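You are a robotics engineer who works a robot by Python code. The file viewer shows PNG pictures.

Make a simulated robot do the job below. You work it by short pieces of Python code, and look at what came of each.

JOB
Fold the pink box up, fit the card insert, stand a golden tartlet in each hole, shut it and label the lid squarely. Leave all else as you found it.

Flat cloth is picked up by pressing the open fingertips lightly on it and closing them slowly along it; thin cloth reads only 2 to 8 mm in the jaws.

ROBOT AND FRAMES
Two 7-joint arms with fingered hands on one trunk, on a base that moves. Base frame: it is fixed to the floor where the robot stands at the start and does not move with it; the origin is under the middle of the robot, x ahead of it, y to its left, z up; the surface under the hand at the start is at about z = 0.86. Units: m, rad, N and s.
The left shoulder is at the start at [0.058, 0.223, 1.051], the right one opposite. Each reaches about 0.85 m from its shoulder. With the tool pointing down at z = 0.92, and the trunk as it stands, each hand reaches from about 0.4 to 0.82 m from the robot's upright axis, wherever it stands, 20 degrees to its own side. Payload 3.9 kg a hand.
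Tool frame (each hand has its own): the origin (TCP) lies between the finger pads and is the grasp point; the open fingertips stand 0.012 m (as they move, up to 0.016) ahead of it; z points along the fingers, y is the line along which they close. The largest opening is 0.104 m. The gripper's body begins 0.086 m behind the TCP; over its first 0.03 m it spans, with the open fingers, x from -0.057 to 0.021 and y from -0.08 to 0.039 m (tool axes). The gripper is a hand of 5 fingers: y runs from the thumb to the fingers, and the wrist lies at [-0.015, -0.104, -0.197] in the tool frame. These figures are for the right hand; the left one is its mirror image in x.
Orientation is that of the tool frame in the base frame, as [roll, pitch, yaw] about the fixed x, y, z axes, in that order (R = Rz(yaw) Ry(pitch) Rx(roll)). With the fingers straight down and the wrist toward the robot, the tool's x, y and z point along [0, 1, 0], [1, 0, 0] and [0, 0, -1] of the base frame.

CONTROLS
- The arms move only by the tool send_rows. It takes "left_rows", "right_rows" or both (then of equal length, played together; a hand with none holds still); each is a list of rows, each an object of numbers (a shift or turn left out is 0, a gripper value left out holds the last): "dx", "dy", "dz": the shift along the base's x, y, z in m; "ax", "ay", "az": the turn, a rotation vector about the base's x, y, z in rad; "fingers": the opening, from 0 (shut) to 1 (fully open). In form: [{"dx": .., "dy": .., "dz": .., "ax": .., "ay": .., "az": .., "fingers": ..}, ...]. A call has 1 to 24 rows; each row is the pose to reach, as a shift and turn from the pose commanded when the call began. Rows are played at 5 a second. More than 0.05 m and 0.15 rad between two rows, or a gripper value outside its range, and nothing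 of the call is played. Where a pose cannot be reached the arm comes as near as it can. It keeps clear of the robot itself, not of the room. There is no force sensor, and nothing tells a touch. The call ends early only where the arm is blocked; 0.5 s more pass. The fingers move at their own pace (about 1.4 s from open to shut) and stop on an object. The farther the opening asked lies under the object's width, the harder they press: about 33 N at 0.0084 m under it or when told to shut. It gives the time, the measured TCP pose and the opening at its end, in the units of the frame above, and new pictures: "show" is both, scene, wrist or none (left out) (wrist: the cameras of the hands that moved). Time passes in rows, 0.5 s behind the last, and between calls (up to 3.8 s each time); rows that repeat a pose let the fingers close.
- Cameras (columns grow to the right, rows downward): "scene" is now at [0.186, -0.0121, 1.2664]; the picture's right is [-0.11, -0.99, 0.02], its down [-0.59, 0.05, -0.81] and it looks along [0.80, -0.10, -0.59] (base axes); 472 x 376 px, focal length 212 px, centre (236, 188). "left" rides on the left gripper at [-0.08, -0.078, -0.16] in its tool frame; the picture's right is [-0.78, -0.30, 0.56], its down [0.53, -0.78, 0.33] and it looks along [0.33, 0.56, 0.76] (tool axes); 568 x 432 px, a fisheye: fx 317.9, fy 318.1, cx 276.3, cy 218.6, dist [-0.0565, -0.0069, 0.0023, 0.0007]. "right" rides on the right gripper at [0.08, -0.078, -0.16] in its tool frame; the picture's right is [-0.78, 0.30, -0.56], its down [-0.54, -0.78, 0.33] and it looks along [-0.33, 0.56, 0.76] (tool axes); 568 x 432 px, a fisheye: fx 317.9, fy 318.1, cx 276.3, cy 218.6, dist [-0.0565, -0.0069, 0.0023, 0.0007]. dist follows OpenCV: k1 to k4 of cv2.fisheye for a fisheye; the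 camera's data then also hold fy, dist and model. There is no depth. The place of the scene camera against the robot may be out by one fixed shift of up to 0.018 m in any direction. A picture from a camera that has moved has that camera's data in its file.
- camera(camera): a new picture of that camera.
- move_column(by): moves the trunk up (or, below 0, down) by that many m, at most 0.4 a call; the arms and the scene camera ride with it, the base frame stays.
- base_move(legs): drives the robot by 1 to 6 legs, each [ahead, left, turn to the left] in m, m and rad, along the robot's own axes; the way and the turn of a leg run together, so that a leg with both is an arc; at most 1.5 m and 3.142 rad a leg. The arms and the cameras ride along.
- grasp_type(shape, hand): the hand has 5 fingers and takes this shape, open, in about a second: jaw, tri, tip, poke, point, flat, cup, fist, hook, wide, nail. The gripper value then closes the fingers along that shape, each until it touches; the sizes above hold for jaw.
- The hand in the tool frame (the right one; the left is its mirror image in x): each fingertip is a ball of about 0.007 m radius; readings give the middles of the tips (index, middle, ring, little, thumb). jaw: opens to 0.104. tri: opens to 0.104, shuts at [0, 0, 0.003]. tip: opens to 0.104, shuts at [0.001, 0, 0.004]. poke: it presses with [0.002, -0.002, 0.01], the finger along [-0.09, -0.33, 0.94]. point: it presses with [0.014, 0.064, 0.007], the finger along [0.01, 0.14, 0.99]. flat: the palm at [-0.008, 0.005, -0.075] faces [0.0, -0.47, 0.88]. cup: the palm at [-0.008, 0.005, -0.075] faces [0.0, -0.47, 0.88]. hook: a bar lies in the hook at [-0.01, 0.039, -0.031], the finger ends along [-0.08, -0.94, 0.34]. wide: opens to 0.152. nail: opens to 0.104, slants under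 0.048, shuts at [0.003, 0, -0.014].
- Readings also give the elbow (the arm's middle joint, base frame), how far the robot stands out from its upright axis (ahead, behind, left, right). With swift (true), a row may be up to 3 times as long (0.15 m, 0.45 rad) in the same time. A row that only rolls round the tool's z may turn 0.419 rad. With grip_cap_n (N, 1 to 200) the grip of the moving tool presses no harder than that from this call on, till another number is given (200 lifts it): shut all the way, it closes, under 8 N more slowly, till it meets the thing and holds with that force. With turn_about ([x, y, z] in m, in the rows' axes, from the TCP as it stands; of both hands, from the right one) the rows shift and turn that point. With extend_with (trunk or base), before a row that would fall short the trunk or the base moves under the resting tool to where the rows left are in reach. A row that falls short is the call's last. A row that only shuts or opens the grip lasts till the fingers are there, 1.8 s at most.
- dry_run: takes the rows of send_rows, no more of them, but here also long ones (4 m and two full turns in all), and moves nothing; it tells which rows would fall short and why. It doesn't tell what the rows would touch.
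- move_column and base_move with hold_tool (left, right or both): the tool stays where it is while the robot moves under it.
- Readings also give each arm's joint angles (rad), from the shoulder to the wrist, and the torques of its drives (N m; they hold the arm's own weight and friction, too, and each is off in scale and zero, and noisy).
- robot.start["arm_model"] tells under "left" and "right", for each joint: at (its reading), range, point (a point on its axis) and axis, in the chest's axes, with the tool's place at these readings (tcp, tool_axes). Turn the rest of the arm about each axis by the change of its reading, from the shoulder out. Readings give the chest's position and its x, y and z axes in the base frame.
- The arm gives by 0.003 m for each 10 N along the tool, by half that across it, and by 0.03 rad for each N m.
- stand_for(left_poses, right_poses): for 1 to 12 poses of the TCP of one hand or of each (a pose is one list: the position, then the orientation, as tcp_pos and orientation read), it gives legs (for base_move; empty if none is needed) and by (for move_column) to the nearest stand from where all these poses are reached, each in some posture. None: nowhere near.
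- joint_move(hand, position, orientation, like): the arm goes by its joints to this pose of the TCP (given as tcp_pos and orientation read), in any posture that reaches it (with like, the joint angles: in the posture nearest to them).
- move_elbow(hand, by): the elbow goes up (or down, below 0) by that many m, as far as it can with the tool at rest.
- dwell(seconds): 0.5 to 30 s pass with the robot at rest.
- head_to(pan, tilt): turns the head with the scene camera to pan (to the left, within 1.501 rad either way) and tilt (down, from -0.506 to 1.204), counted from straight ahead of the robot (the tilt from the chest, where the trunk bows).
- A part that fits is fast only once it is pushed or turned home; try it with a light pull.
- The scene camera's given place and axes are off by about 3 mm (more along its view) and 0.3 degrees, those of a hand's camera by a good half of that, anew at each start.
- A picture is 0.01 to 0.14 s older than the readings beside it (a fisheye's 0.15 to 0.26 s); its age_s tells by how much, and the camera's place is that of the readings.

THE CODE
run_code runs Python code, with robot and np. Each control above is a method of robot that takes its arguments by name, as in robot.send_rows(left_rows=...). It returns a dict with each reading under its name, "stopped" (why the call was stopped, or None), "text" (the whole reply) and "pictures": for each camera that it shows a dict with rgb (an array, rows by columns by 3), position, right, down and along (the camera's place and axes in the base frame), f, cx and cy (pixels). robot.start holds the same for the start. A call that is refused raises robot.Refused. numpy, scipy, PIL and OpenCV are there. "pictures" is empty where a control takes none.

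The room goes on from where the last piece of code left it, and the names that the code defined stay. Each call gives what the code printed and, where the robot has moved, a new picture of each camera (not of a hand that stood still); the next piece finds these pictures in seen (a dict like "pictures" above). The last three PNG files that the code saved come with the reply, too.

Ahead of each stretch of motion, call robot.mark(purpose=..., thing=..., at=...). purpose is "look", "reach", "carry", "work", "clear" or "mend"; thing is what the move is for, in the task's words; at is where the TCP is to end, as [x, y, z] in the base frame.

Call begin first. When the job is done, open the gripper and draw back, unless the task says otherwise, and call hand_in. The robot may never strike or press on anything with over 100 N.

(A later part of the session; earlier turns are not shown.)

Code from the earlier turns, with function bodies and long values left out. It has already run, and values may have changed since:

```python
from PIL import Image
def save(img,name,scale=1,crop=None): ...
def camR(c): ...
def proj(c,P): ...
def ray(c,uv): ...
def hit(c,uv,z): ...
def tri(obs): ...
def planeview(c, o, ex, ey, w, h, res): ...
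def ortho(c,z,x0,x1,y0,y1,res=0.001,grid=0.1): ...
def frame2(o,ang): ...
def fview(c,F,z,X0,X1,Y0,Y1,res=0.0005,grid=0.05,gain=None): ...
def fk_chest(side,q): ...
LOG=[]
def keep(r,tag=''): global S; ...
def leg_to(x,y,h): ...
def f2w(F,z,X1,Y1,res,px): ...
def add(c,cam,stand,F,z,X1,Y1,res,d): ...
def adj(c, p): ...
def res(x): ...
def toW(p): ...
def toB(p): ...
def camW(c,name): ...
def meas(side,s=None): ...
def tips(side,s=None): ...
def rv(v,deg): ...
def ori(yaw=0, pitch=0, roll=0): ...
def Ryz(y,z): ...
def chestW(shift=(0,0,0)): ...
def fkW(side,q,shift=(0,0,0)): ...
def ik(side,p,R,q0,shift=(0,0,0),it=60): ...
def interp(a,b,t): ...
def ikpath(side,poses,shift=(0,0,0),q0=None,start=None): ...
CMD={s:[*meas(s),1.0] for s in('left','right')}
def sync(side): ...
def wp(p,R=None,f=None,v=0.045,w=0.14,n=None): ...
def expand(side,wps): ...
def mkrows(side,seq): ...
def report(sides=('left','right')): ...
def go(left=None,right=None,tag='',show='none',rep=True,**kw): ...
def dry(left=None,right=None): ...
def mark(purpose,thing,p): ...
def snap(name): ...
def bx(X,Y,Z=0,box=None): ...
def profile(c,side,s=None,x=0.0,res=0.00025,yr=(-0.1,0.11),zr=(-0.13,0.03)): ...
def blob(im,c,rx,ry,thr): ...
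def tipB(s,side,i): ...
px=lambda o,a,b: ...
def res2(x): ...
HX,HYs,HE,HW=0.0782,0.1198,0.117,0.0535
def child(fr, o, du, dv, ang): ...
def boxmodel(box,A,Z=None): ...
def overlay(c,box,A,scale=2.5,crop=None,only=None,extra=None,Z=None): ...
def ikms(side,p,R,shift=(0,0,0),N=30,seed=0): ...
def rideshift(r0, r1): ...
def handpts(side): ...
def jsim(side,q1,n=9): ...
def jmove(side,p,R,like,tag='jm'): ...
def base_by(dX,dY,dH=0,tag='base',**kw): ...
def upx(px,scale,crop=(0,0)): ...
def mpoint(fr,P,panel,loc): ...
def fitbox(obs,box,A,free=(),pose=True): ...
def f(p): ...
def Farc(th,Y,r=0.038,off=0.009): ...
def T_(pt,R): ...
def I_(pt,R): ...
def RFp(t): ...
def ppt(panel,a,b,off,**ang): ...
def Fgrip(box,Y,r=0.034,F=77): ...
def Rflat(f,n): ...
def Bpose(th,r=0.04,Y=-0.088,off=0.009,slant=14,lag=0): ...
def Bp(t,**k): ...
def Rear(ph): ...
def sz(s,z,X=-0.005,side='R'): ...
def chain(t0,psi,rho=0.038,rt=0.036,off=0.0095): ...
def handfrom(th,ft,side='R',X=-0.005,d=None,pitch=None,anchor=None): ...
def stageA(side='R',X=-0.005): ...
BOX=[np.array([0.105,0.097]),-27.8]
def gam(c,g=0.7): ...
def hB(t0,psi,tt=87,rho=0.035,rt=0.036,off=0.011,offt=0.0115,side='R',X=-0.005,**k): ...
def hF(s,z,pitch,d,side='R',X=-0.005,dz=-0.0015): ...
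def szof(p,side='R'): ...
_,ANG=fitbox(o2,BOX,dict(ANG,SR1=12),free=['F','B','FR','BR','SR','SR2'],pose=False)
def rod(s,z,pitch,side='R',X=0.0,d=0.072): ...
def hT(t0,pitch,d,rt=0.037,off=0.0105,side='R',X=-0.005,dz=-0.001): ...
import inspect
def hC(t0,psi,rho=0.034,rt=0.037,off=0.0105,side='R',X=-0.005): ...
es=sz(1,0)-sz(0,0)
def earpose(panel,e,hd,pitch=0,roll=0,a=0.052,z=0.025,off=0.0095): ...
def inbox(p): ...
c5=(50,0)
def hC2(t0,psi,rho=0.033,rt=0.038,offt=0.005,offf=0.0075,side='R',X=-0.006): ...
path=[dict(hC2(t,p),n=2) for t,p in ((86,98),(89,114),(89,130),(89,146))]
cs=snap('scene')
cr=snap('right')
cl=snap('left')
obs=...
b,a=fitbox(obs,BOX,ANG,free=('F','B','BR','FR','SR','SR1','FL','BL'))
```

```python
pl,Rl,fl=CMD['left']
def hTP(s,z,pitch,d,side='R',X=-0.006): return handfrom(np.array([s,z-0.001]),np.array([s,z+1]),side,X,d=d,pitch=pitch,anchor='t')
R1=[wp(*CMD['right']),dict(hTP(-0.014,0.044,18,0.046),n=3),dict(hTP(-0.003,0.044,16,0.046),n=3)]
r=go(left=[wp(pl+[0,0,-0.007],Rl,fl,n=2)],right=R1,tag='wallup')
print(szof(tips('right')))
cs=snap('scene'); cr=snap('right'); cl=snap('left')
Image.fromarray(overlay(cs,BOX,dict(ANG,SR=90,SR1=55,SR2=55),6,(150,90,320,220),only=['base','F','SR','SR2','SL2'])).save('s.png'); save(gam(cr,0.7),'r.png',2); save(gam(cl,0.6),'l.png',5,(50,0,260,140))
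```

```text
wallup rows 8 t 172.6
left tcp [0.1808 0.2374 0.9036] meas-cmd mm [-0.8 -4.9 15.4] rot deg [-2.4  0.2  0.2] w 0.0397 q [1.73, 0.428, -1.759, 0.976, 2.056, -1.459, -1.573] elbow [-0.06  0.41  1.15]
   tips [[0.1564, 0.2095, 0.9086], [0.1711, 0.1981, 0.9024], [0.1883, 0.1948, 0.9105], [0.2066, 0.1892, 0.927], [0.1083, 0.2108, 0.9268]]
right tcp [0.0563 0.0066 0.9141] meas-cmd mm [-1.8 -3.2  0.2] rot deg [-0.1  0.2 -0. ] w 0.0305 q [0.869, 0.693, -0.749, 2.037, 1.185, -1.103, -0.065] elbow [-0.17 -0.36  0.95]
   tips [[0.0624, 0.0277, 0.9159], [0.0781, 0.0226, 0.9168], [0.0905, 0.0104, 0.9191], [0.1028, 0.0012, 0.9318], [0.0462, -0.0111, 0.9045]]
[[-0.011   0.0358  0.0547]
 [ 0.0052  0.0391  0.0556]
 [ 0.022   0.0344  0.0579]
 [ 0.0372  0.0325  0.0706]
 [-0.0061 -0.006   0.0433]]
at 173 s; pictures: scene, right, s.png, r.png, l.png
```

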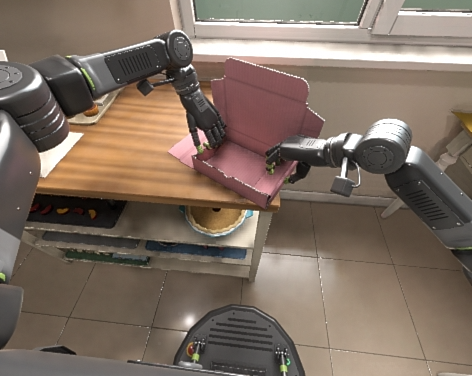

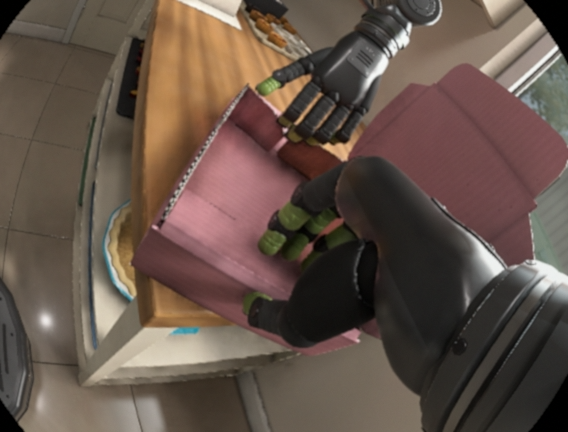

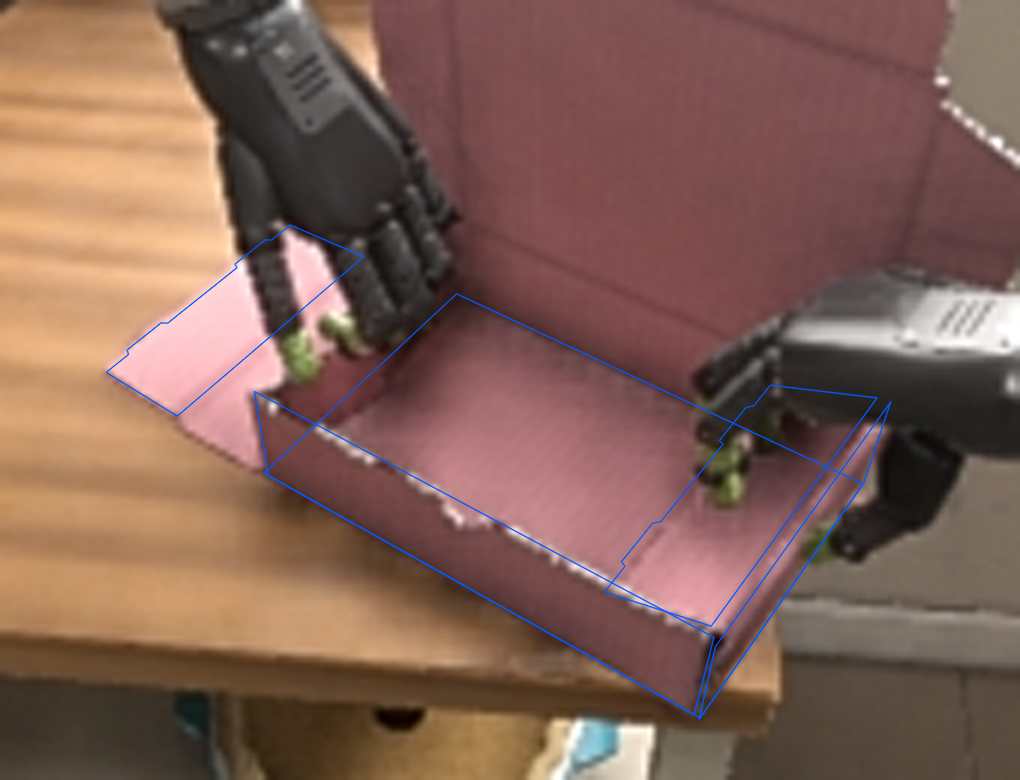

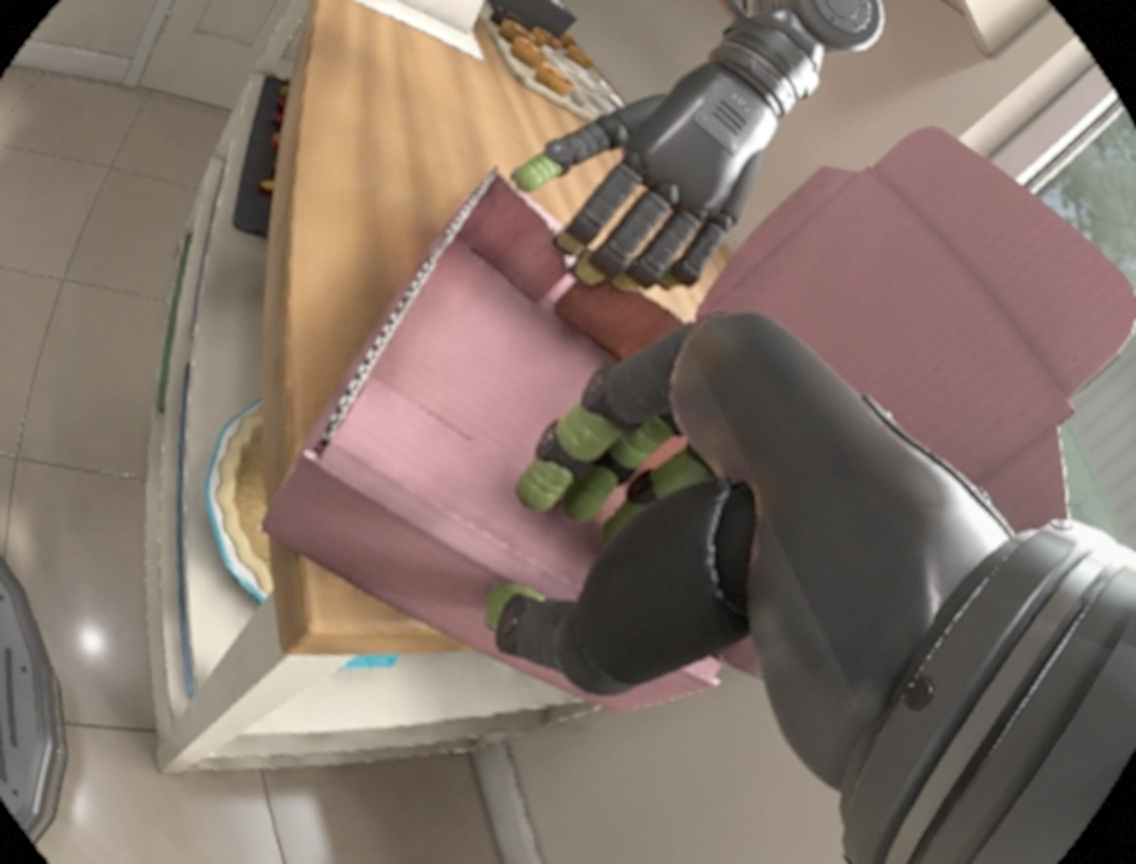

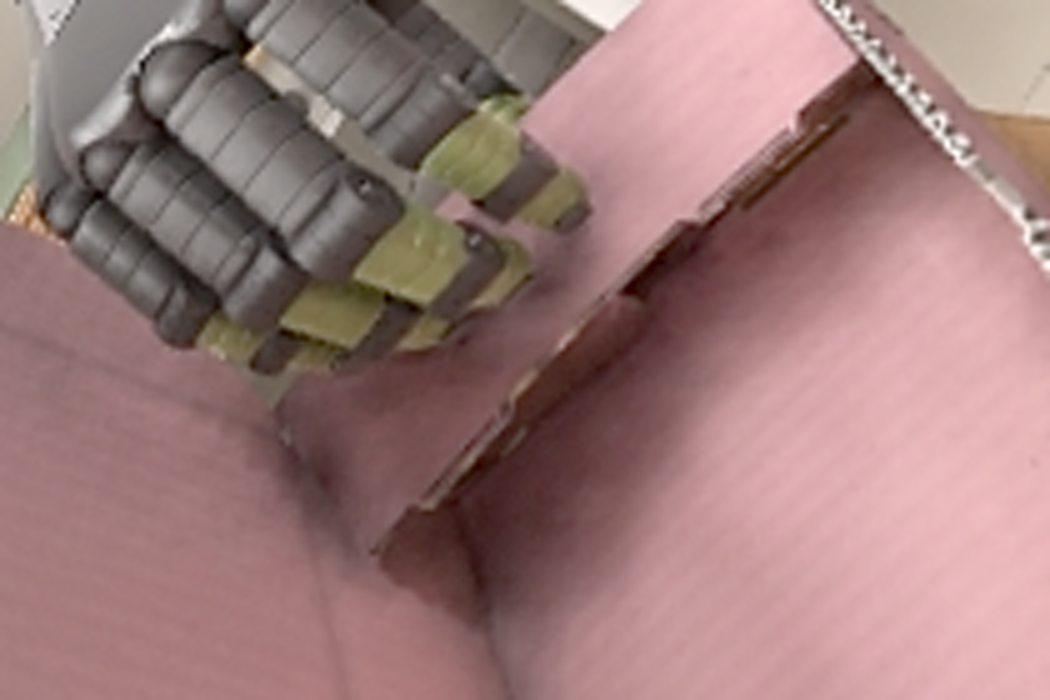

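```python
R1=[dict(hTP(-0.004,0.042,3,0.040),n=2),dict(hTP(-0.005,0.038,-4,0.032),n=2),dict(hTP(-0.006,0.034,-3,0.024),n=2)]
r=go(right=R1,tag='rollR3')
print([l for l in r['text'].split('\n') if not l.startswith(('left_','right_'))])
print(szof(tips('right')))
cs=snap('scene'); cr=snap('right'); cl=snap('left')
Image.fromarray(overlay(cs,BOX,dict(ANG,SR=90,SR1=90,SR2=90),6,(150,90,320,220),only=['base','F','SL2'])).save('s.png'); save(gam(cr,0.7),'r.png',2); save(gam(cl,0.6),'l.png',5,(50,0,260,140))
```

```text
rollR3 rows 6 t 174.4
right tcp [0.0549 0.0012 0.9018] meas-cmd mm [2.6 1.8 4.7] rot deg [-0.1 -0.3  0.3] w 0.0135 q [1.066, 0.581, -0.89, 1.925, 1.176, -1.424, 0.019] elbow [-0.13 -0.33  0.98]
   tips [[0.0541, 0.0134, 0.8986], [0.0704, 0.0062, 0.8998], [0.0839, -0.0012, 0.9014], [0.0997, -0.0073, 0.9141], [0.0515, -0.0032, 0.9021]]
['t: 174.4', "right joints allow a turn about the tool's z of: [2.793, -2.967]", 'trunk travel left (down, up): [-0.241, 0.15]', 'robot x, y, heading: [0.1151, 0.0787, -0.751]', 'stands out: [0.66, 0.398, 0.413, 0.467]', 'chest position: [0.1057, 0.0877, 1.1283]', 'chest axes: [[0.7258, -0.6834, -0.0786], [0.6856, 0.728, 0.0006], [0.0568, -0.0543, 0.9969]]', 'head pan, tilt: [0.099, 0.848]']
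[[-0.0112  0.0193  0.0374]
 [ 0.0065  0.0209  0.0386]
 [ 0.0219  0.0211  0.0402]
 [ 0.0387  0.0235  0.0529]
 [-0.0054  0.0036  0.0409]]
at 175 s; pictures: scene, right, s.png, r.png, l.png
```

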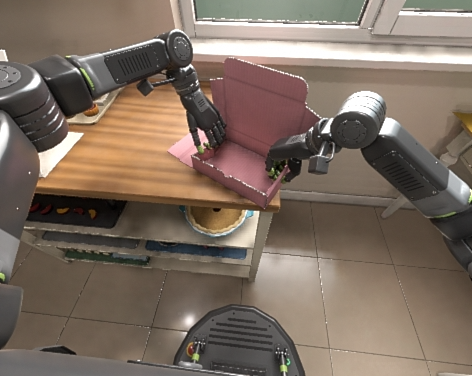

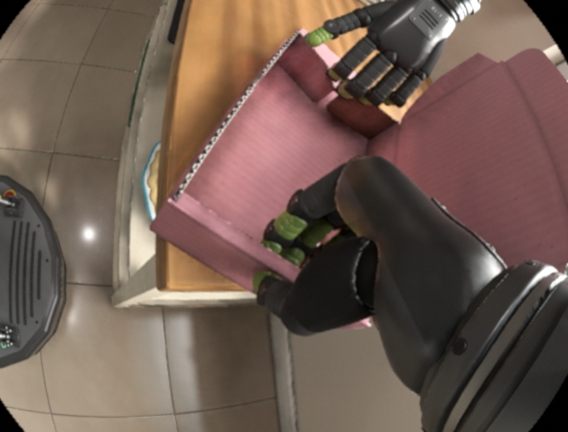

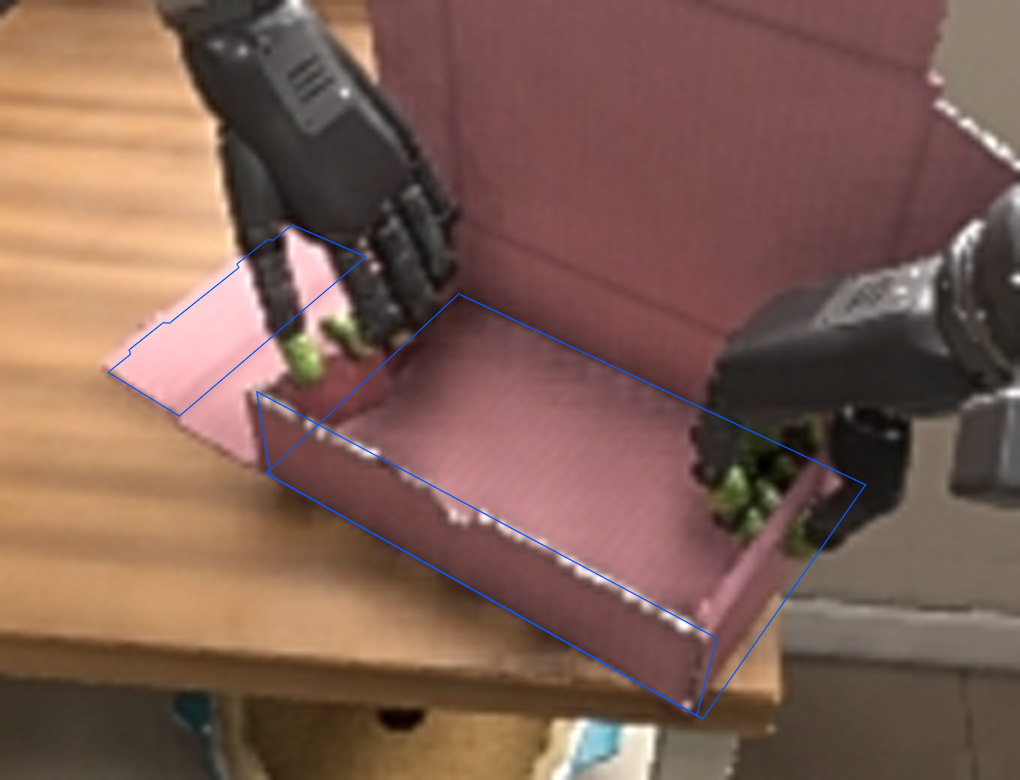

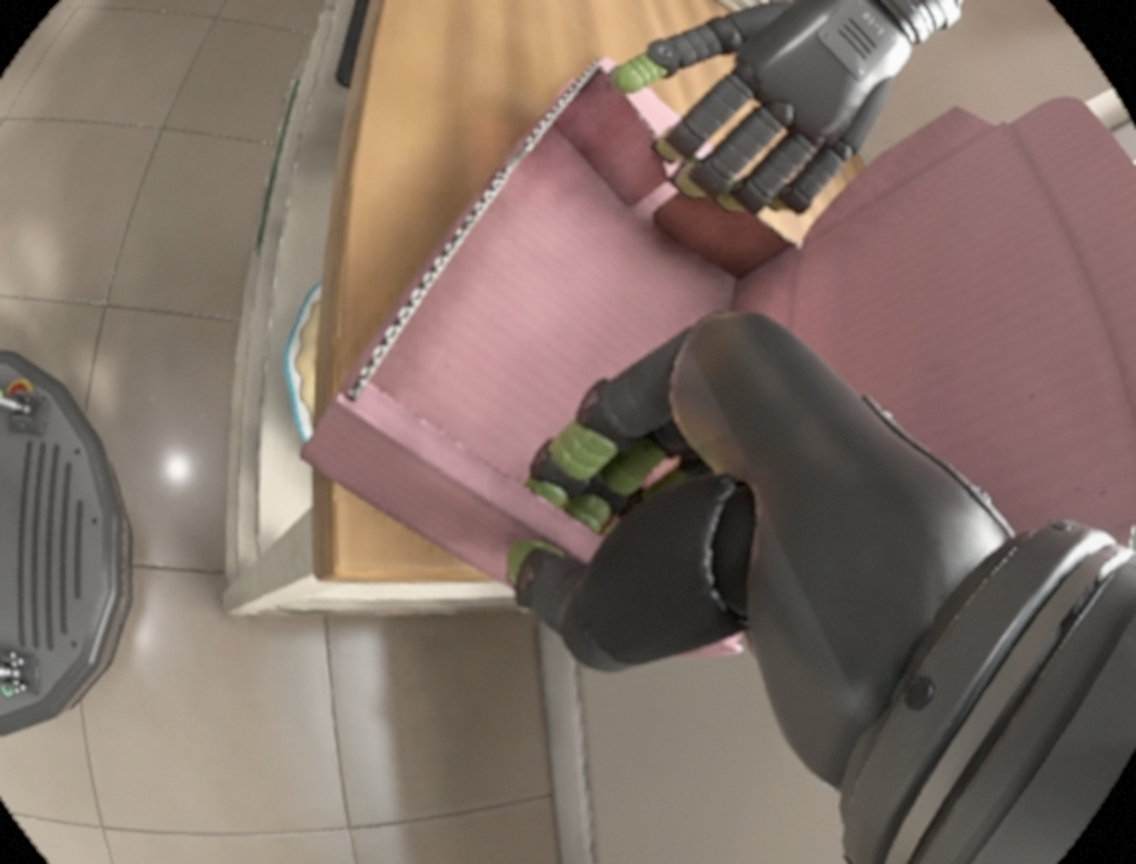

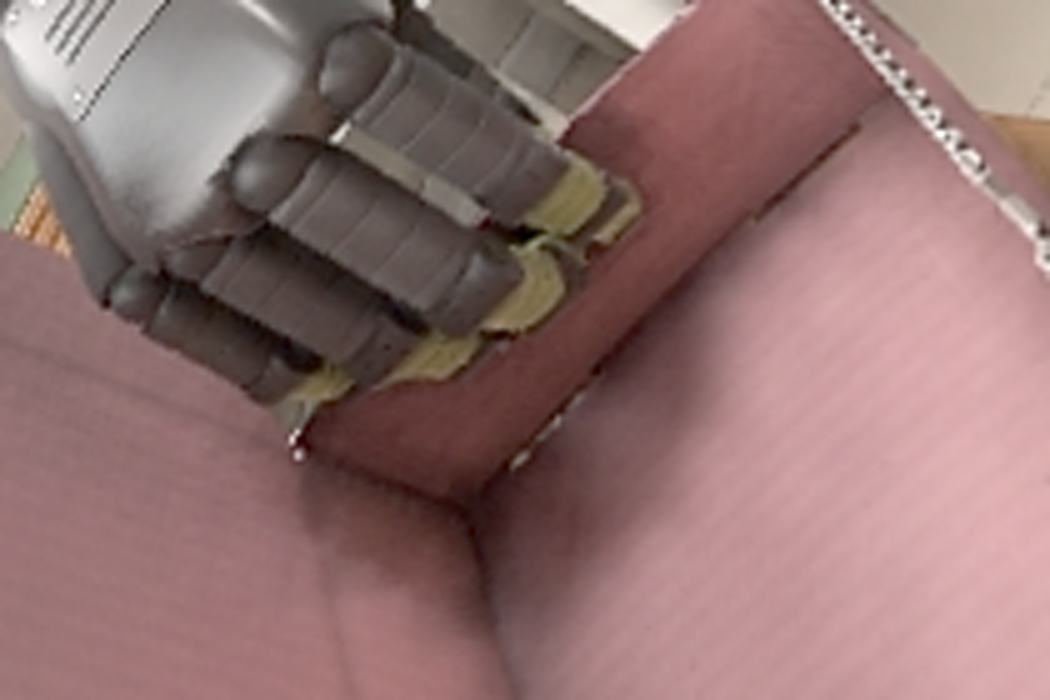

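```python
save(gam(cl,0.55),'l0.png',10,(135,10,240,110))
p0,R0,f0=CMD['right']; pm,Rm=meas('right')
pc=np.r_[pm[:2]-es[:2]*0.002,p0[2]]
r=go(right=[wp(pc,R0,0.0),wp(pc+[0,0,-0.004],R0,0.0),wp(pc+[0,0,-0.010],R0,0.0,n=2)],tag='seatR',grip_cap_n=40)
print(r['text'][-500:])
print(szof(tips('right')))
cs=snap('scene'); cr=snap('right'); cl=snap('left')
save(gam(cr,0.7),'r.png',2); save(gam(cl,0.55),'l.png',10,(135,10,240,110))
```

```text
seatR rows 4 t 176.3
right tcp [0.0545 0.002  0.8997] meas-cmd mm [ 0.5  2.6 12.6] rot deg [ 0.6 -0.7  0.3] w 0.0106 q [1.056, 0.581, -0.888, 1.923, 1.169, -1.408, 0.014] elbow [-0.13 -0.32  0.97]
   tips [[0.0575, 0.0115, 0.8979], [0.0685, 0.007, 0.8974], [0.0834, -0.0018, 0.8995], [0.098, -0.0089, 0.9126], [0.0526, -0.0036, 0.8999]]
0.888, 1.923, 1.169, -1.408, 0.014]
right_joint torques: [5.68, 5.02, -1.9, -2.41, -0.5, -1.8, -0.07]
right_elbow: [0.0451, -0.3883, 0.9749]
right joints allow a turn about the tool's z of: [2.793, -2.967]
trunk travel left (down, up): [-0.241, 0.15]
robot x, y, heading: [0.1149, 0.0787, -0.751]
stands out: [0.658, 0.398, 0.413, 0.467]
chest position: [0.1044, 0.0886, 1.1285]
chest axes: [[0.7255, -0.6839, -0.077], [0.686, 0.7276, 0.0006], [0.0556, -0.0532, 0.997]]
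head pan, tilt: [0.099, 0.848]
[[-0.0073  0.0193  0.0367]
 [ 0.0045  0.0207  0.0362]
 [ 0.0218  0.0204  0.0383]
 [ 0.0379  0.0213  0.0514]
 [-0.0042  0.0037  0.0387]]
at 176 s; pictures: scene, right, l0.png, r.png, l.png
```

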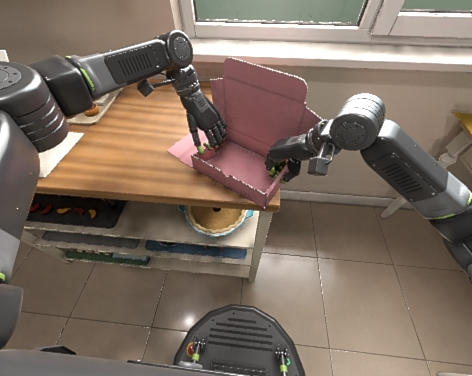

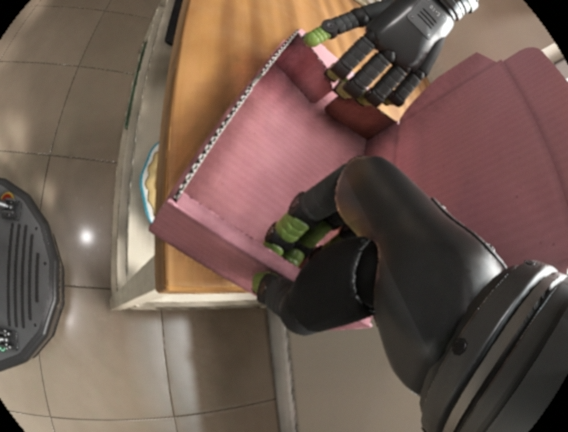

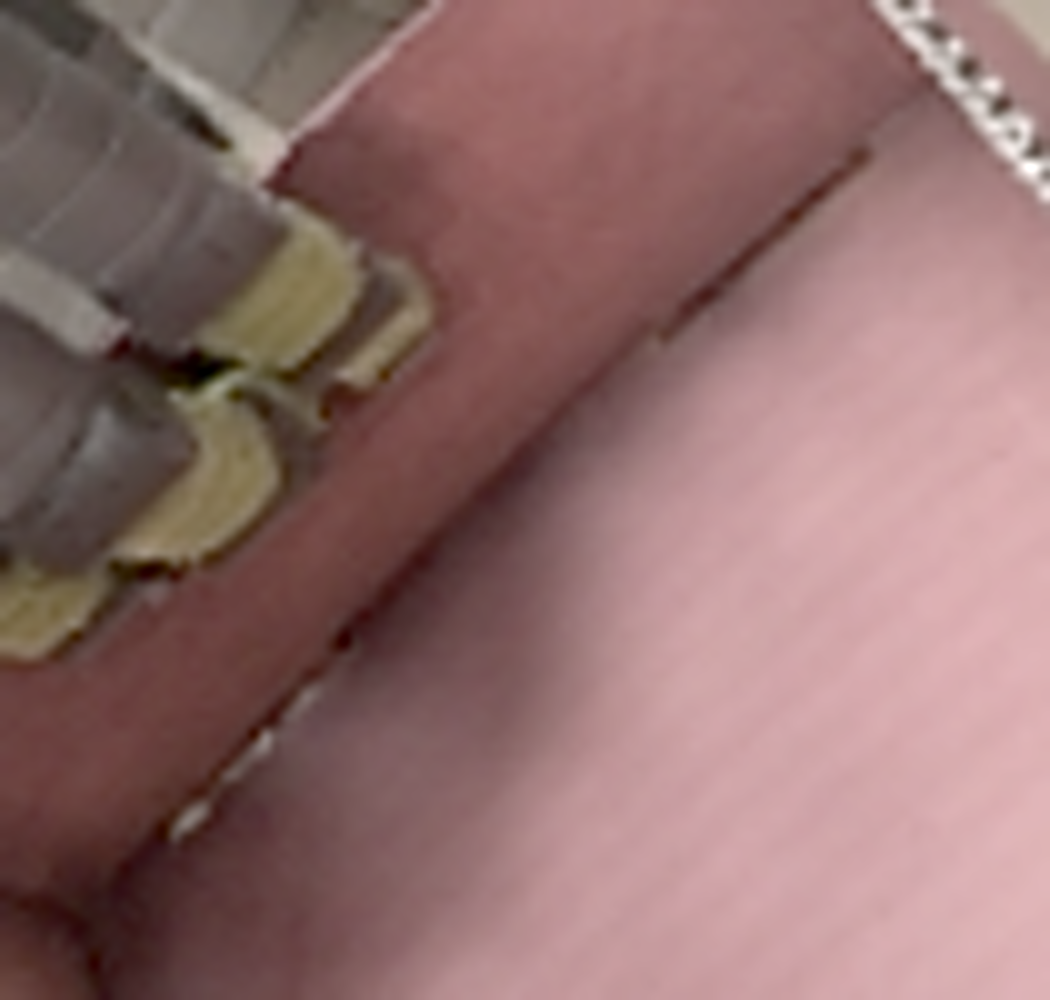

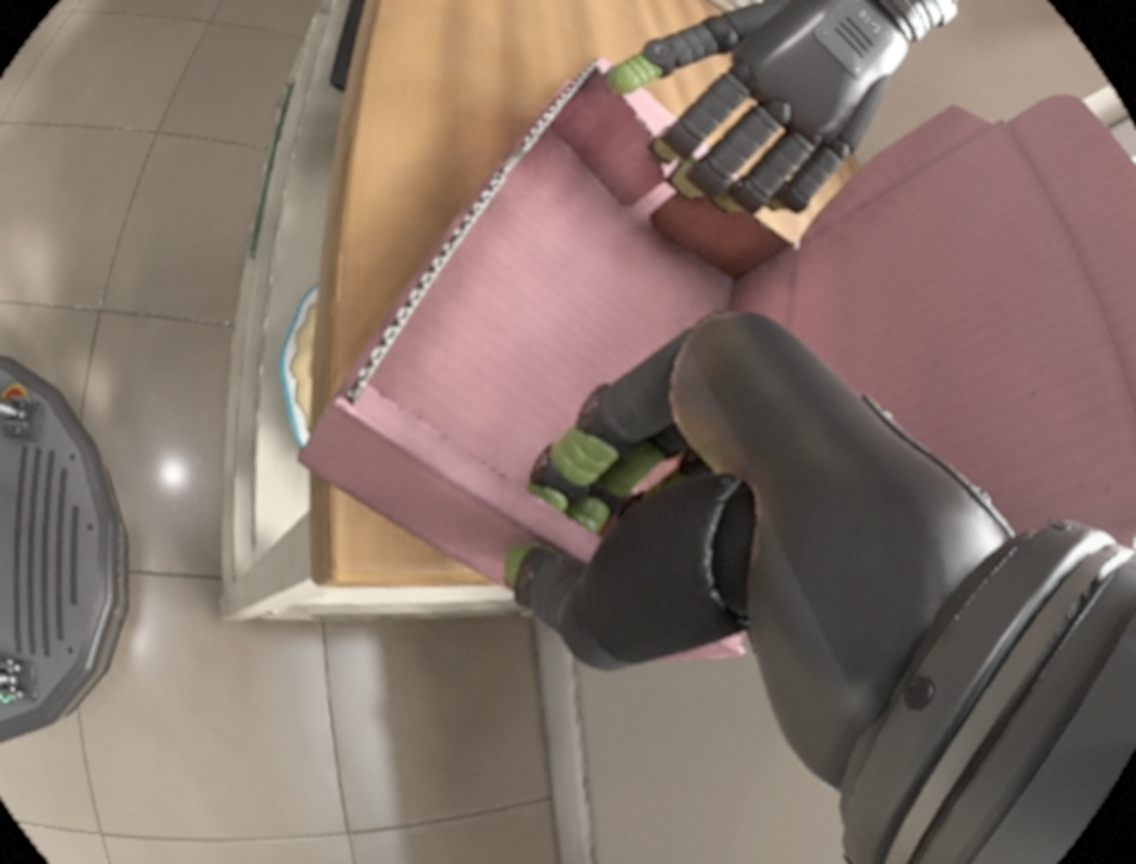

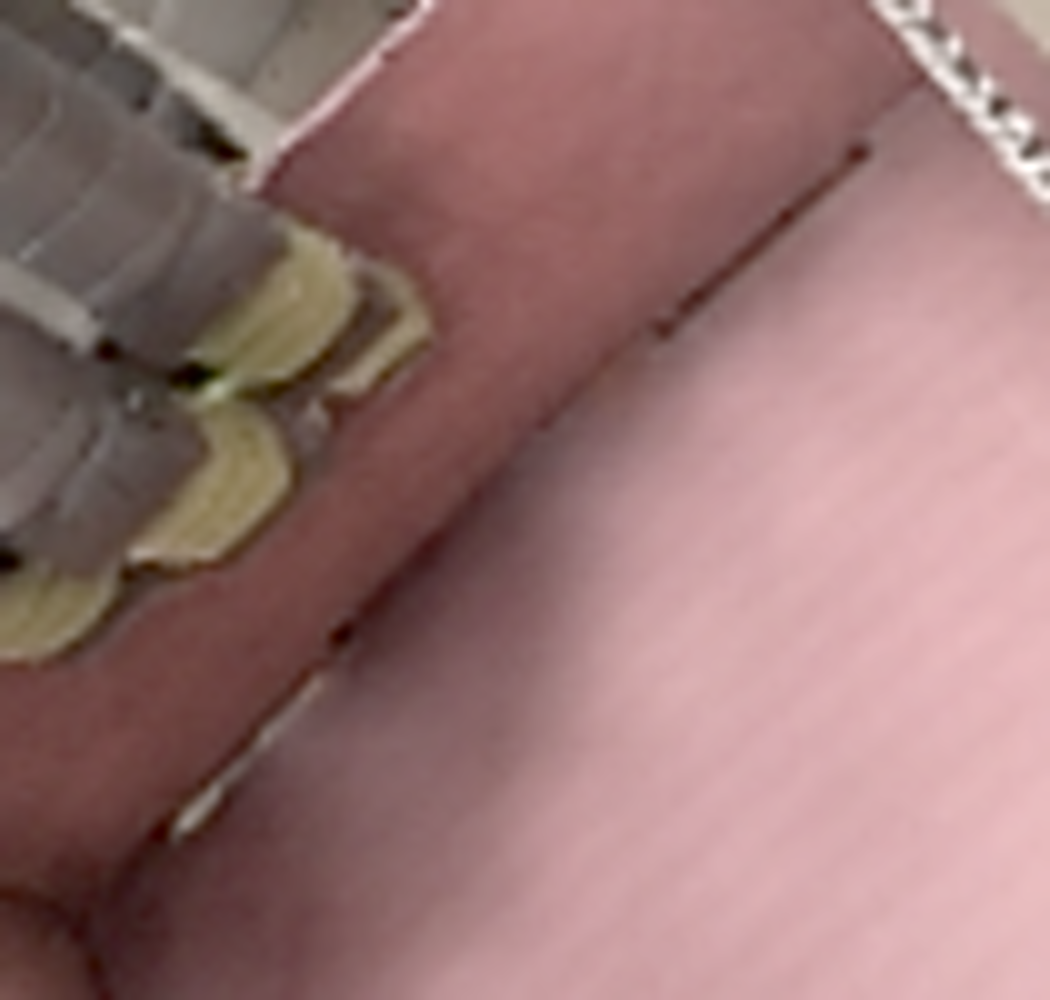

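```python
for l in LOG[-4:]:
    t=l[1]['text']; print(l[0],[k for k in l[1].keys() if k not in LOG[0][1].keys()],'click' in t.lower(), [x.split(':')[0] for x in t.split('\n')][:3], len(t))
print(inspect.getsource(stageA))
for l in LOG:
    if l[0] in('SRpre','SRA','SRA2','SRB','SRB2'):
        p,R=meas('right',l[1]); print(l[0],p,'pitch',np.degrees(np.arcsin(R[2,1])).round(),l[1]['right_width'],l[1]['right_joint angles'])
```

```text
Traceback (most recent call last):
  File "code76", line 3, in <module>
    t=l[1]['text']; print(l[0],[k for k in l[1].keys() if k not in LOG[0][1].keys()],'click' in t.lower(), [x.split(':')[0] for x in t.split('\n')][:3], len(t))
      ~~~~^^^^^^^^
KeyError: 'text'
at 176 s; pictures: none, as the robot has not moved
```

```python
print(r['text'][:250]); print('click' in r['text'].lower())
for l in LOG[-4:]: print(l[0],[k for k in l[1].keys() if k not in LOG[0][1].keys()])
for l in LOG:
    if l[0] in('SRpre','SRA','SRA2','SRB','SRB2'):
        p,R=meas('right',l[1]); print(l[0],p,'pitch',np.degrees(np.arcsin(R[2,1])).round(),l[1]['right_width'],l[1]['right_joint angles'])
```

```text
t: 176.3
left_tcp_pos: [0.6513, -0.1879, 0.9046]
left_orientation: [-2.83, -0.026, -1.254]
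left_width: 0.0401
left_shape: hook
left_fingertips: [[-0.0081, 0.0333, -0.0157], [0.0104, 0.0376, -0.0107], [0.0289, 0.0312, -0.0153], [0.0462, 0.0214, -0.030
False
rollR2 ["right joints allow a turn about the tool's z of"]
wallup ["left joints allow a turn about the tool's z of", "right joints allow a turn about the tool's z of"]
rollR3 ["right joints allow a turn about the tool's z of"]
seatR ["right joints allow a turn about the tool's z of"]
SRpre [-0.0003 -0.0939  0.8075] pitch 80.0 0.0504 [0.106, 0.124, 0.147, 1.155, 2.548, -1.656, -2.025]
SRA [ 0.0469 -0.0026  0.9306] pitch 60.0 0.0516 [0.216, 0.532, -0.241, 2.0, 1.88, -0.677, -1.119]
SRA2 [ 0.0409 -0.0091  0.9302] pitch 68.0 0.0509 [0.134, 0.414, -0.136, 1.946, 2.042, -0.775, -1.347]
SRB [ 0.0485 -0.0003  0.9216] pitch 39.0 0.0373 [0.501, 0.757, -0.499, 2.089, 1.429, -0.703, -0.468]
SRB2 [0.0492 0.0031 0.9122] pitch 36.0 0.0597 [0.538, 0.749, -0.536, 2.084, 1.36, -0.749, -0.403]
at 176 s; pictures: none, as the robot has not moved
```

```python
pm,Rm=meas('right'); p0,R0,f0=CMD['right']
pc=pm+es*0.002+[0,0,-0.001]
r=go(right=[wp(pc,R0,0.15),wp(pc+es*0.002,R0,0.3,n=2)],tag='testR')
print(szof(tips('right')))
cs=snap('scene'); cr=snap('right'); cl=snap('left')
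save(cs,'s.png',6,(150,90,320,220)); save(gam(cr,0.7),'r.png',2); save(gam(cl,0.55),'l.png',6,(80,0,260,140))
```

```text
testR rows 3 t 178.0
right tcp [0.0564 0.006  0.8994] meas-cmd mm [0.  0.4 0.7] rot deg [-0.1  0.  -0.1] w 0.033 q [1.07, 0.562, -0.897, 1.906, 1.168, -1.426, 0.028] elbow [-0.12 -0.32  0.98]
   tips [[0.0628, 0.0286, 0.8943], [0.0785, 0.0207, 0.894], [0.0905, 0.0124, 0.8983], [0.1049, 0.0082, 0.9114], [0.0447, -0.0155, 0.8971]]
[[-0.0111  0.0368  0.0331]
 [ 0.0065  0.0375  0.0328]
 [ 0.021   0.0362  0.0371]
 [ 0.0356  0.0396  0.0502]
 [-0.0053 -0.0105  0.0359]]
at 178 s; pictures: scene, right, s.png, r.png, l.png
```

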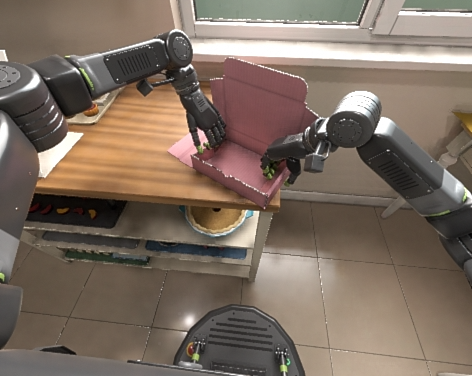

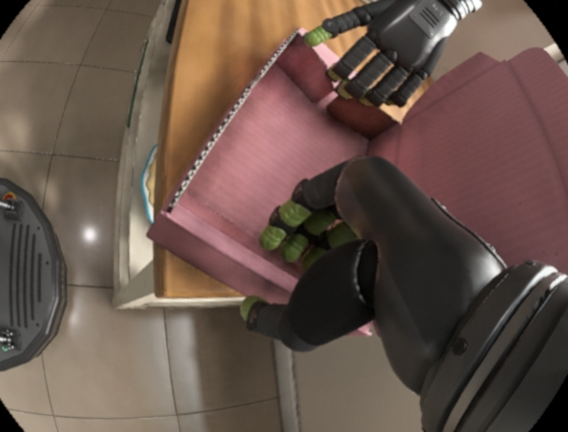

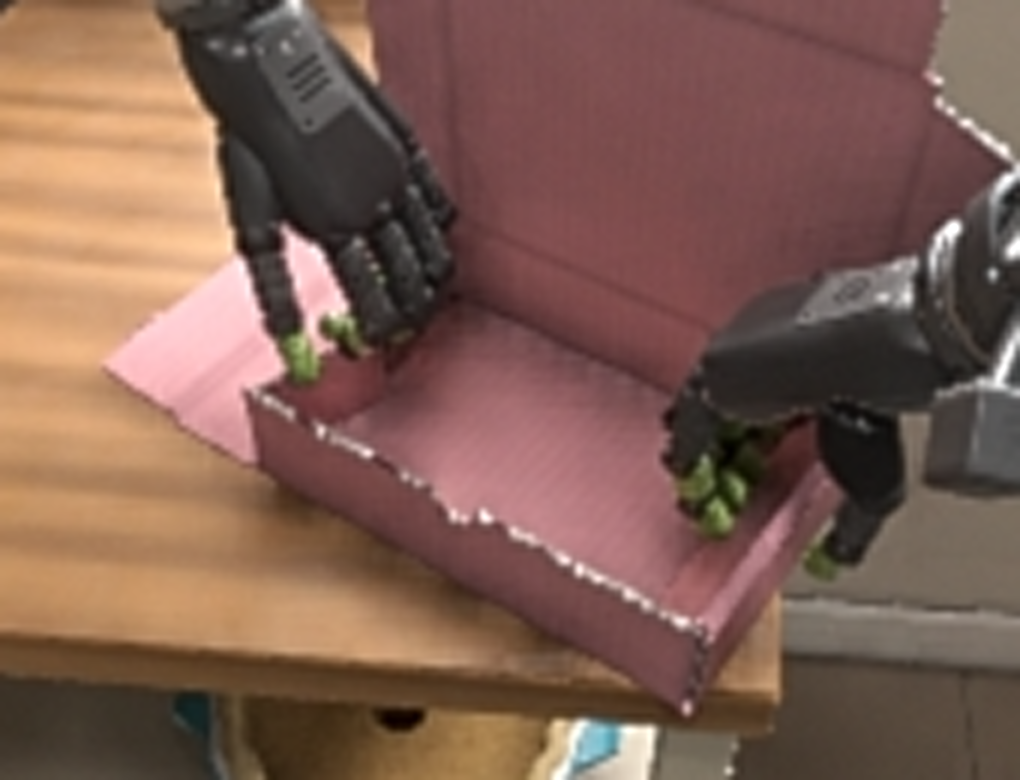

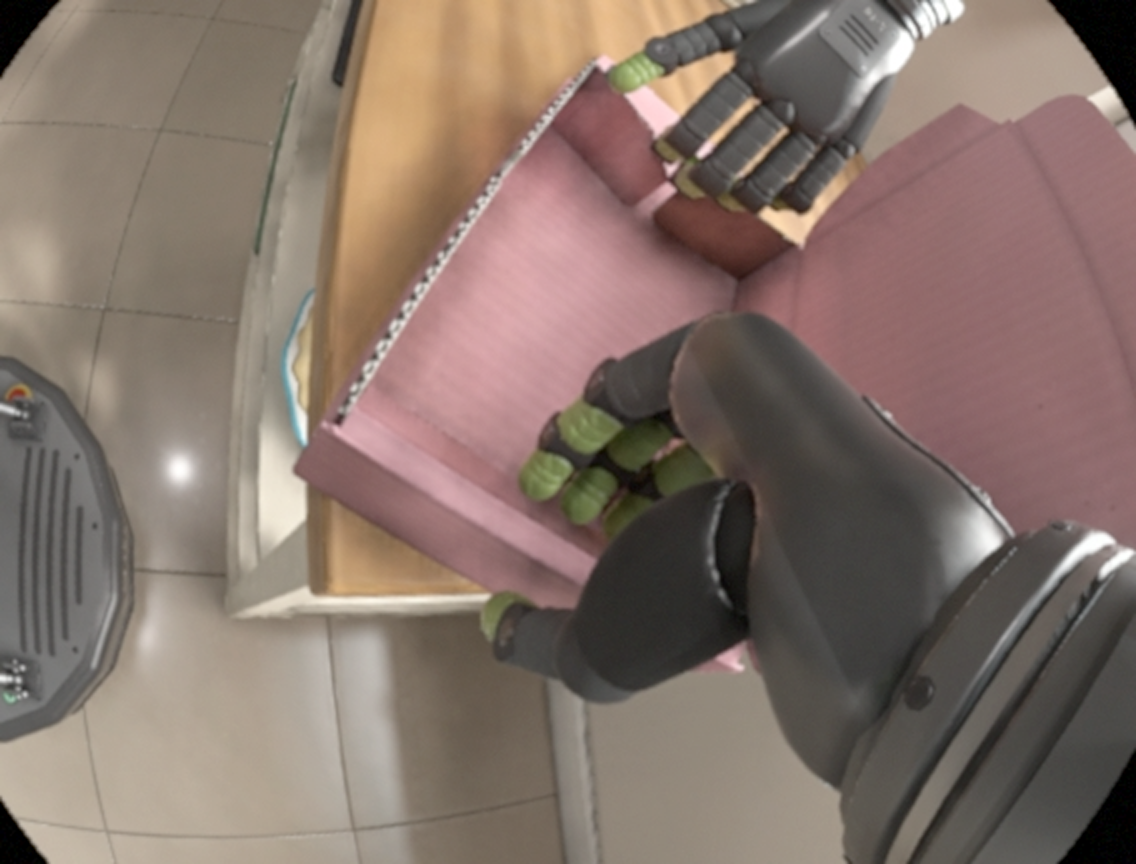

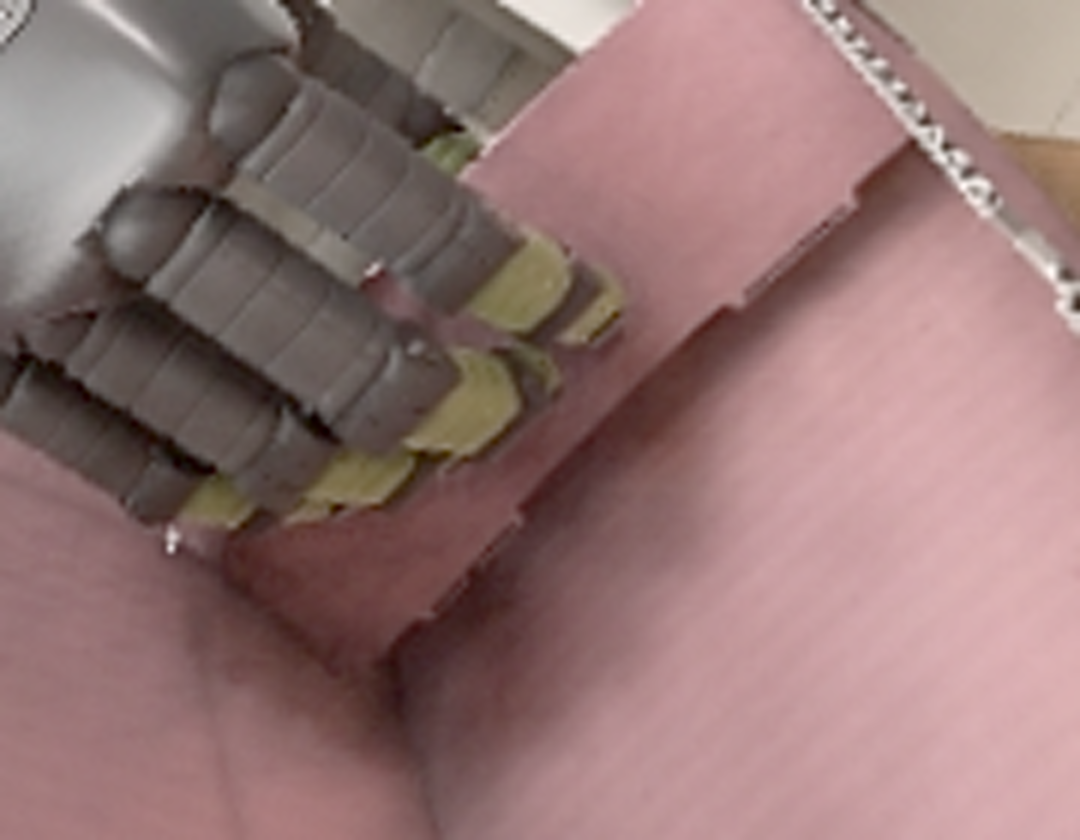

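```python
c6=(80,0); s6=(150,90)
obs=[(cl,'SR2',3,upx((855,205),6,c6)),(cl,'SR2',4,upx((742,305),6,c6)),(cl,'SR2',7,upx((520,522),6,c6)),(cl,'SR2',8,upx((430,618),6,c6)),(cl,'SR2',10,upx((368,672),6,c6)),
(cs,'F',(HW,HE),upx((250,392),6,s6)),(cs,'F',(0,HE),upx((262,468),6,s6)),(cs,'SL2',1,upx((103,367),6,s6)),(cs,'F',(HW,-HE),upx((702,630),6,s6)),(cs,'F',(0,-HE),upx((688,712),6,s6)),
(cr,'SR',(0.0543,-0.079),upx((324,425),2)),(cr,'SR',(0,-0.079),upx((294,469),2)),(cr,'SR',(0.0543,0.079),upx((742,670),2)),(cr,'SR2',1,upx((373,391),2)),(cr,'SR2',0,upx((354,411),2)),(cr,'F',(HW,HE),upx((597,66),2)),(cr,'F',(HW,-HE),upx((341,417),2)),(cr,'B',(HW,HE),upx((803,246),2)),(cr,'B',(0,HE),upx((737,278),2)),(cr,'FL',2,upx((634,206),2)),(cr,'BL',2,upx((654,217),2))]
b,a=fitbox(obs,BOX,dict(ANG,SR=88,SR1=65,SR2=80),free=('F','B','SR','SR1','SR2','FL','BL'))
Image.fromarray(overlay(gam(cl,0.6),b,a,4,(30,0,350,200))).save('o.png'); Image.fromarray(overlay(gam(cr,0.7),b,a,5,(130,170,330,330))).save('o2.png'); save(gam(cr,0.7),'r.png',10,(140,180,230,260))
BOX[0],BOX[1]=b[0],float(b[1]); ANG.update({k:float(v) for k,v in a.items()})
print(szof(tips('right')))
```

```text
fit [array([0.1147, 0.0987]), np.float64(-29.15218195615394)] {'F': 92.5, 'B': 89.4, 'SR': 88.1, 'SR1': 92.6, 'SR2': 55.3, 'FL': 103.8, 'BL': 104.7} res [1.4 0.6 0.6 0.3 0.9 0.5 0.9 0.6 1.2 0.2 1.3 2.  2.9 4.7 1.3 5.6 1.1 2.1 2.4 0.3 0.1]
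[[-0.0111  0.0333  0.0331]
 [ 0.0065  0.034   0.0328]
 [ 0.0209  0.0327  0.0371]
 [ 0.0356  0.036   0.0502]
 [-0.0055 -0.014   0.0359]]
at 178 s; pictures: o.png, o2.png, r.png
```

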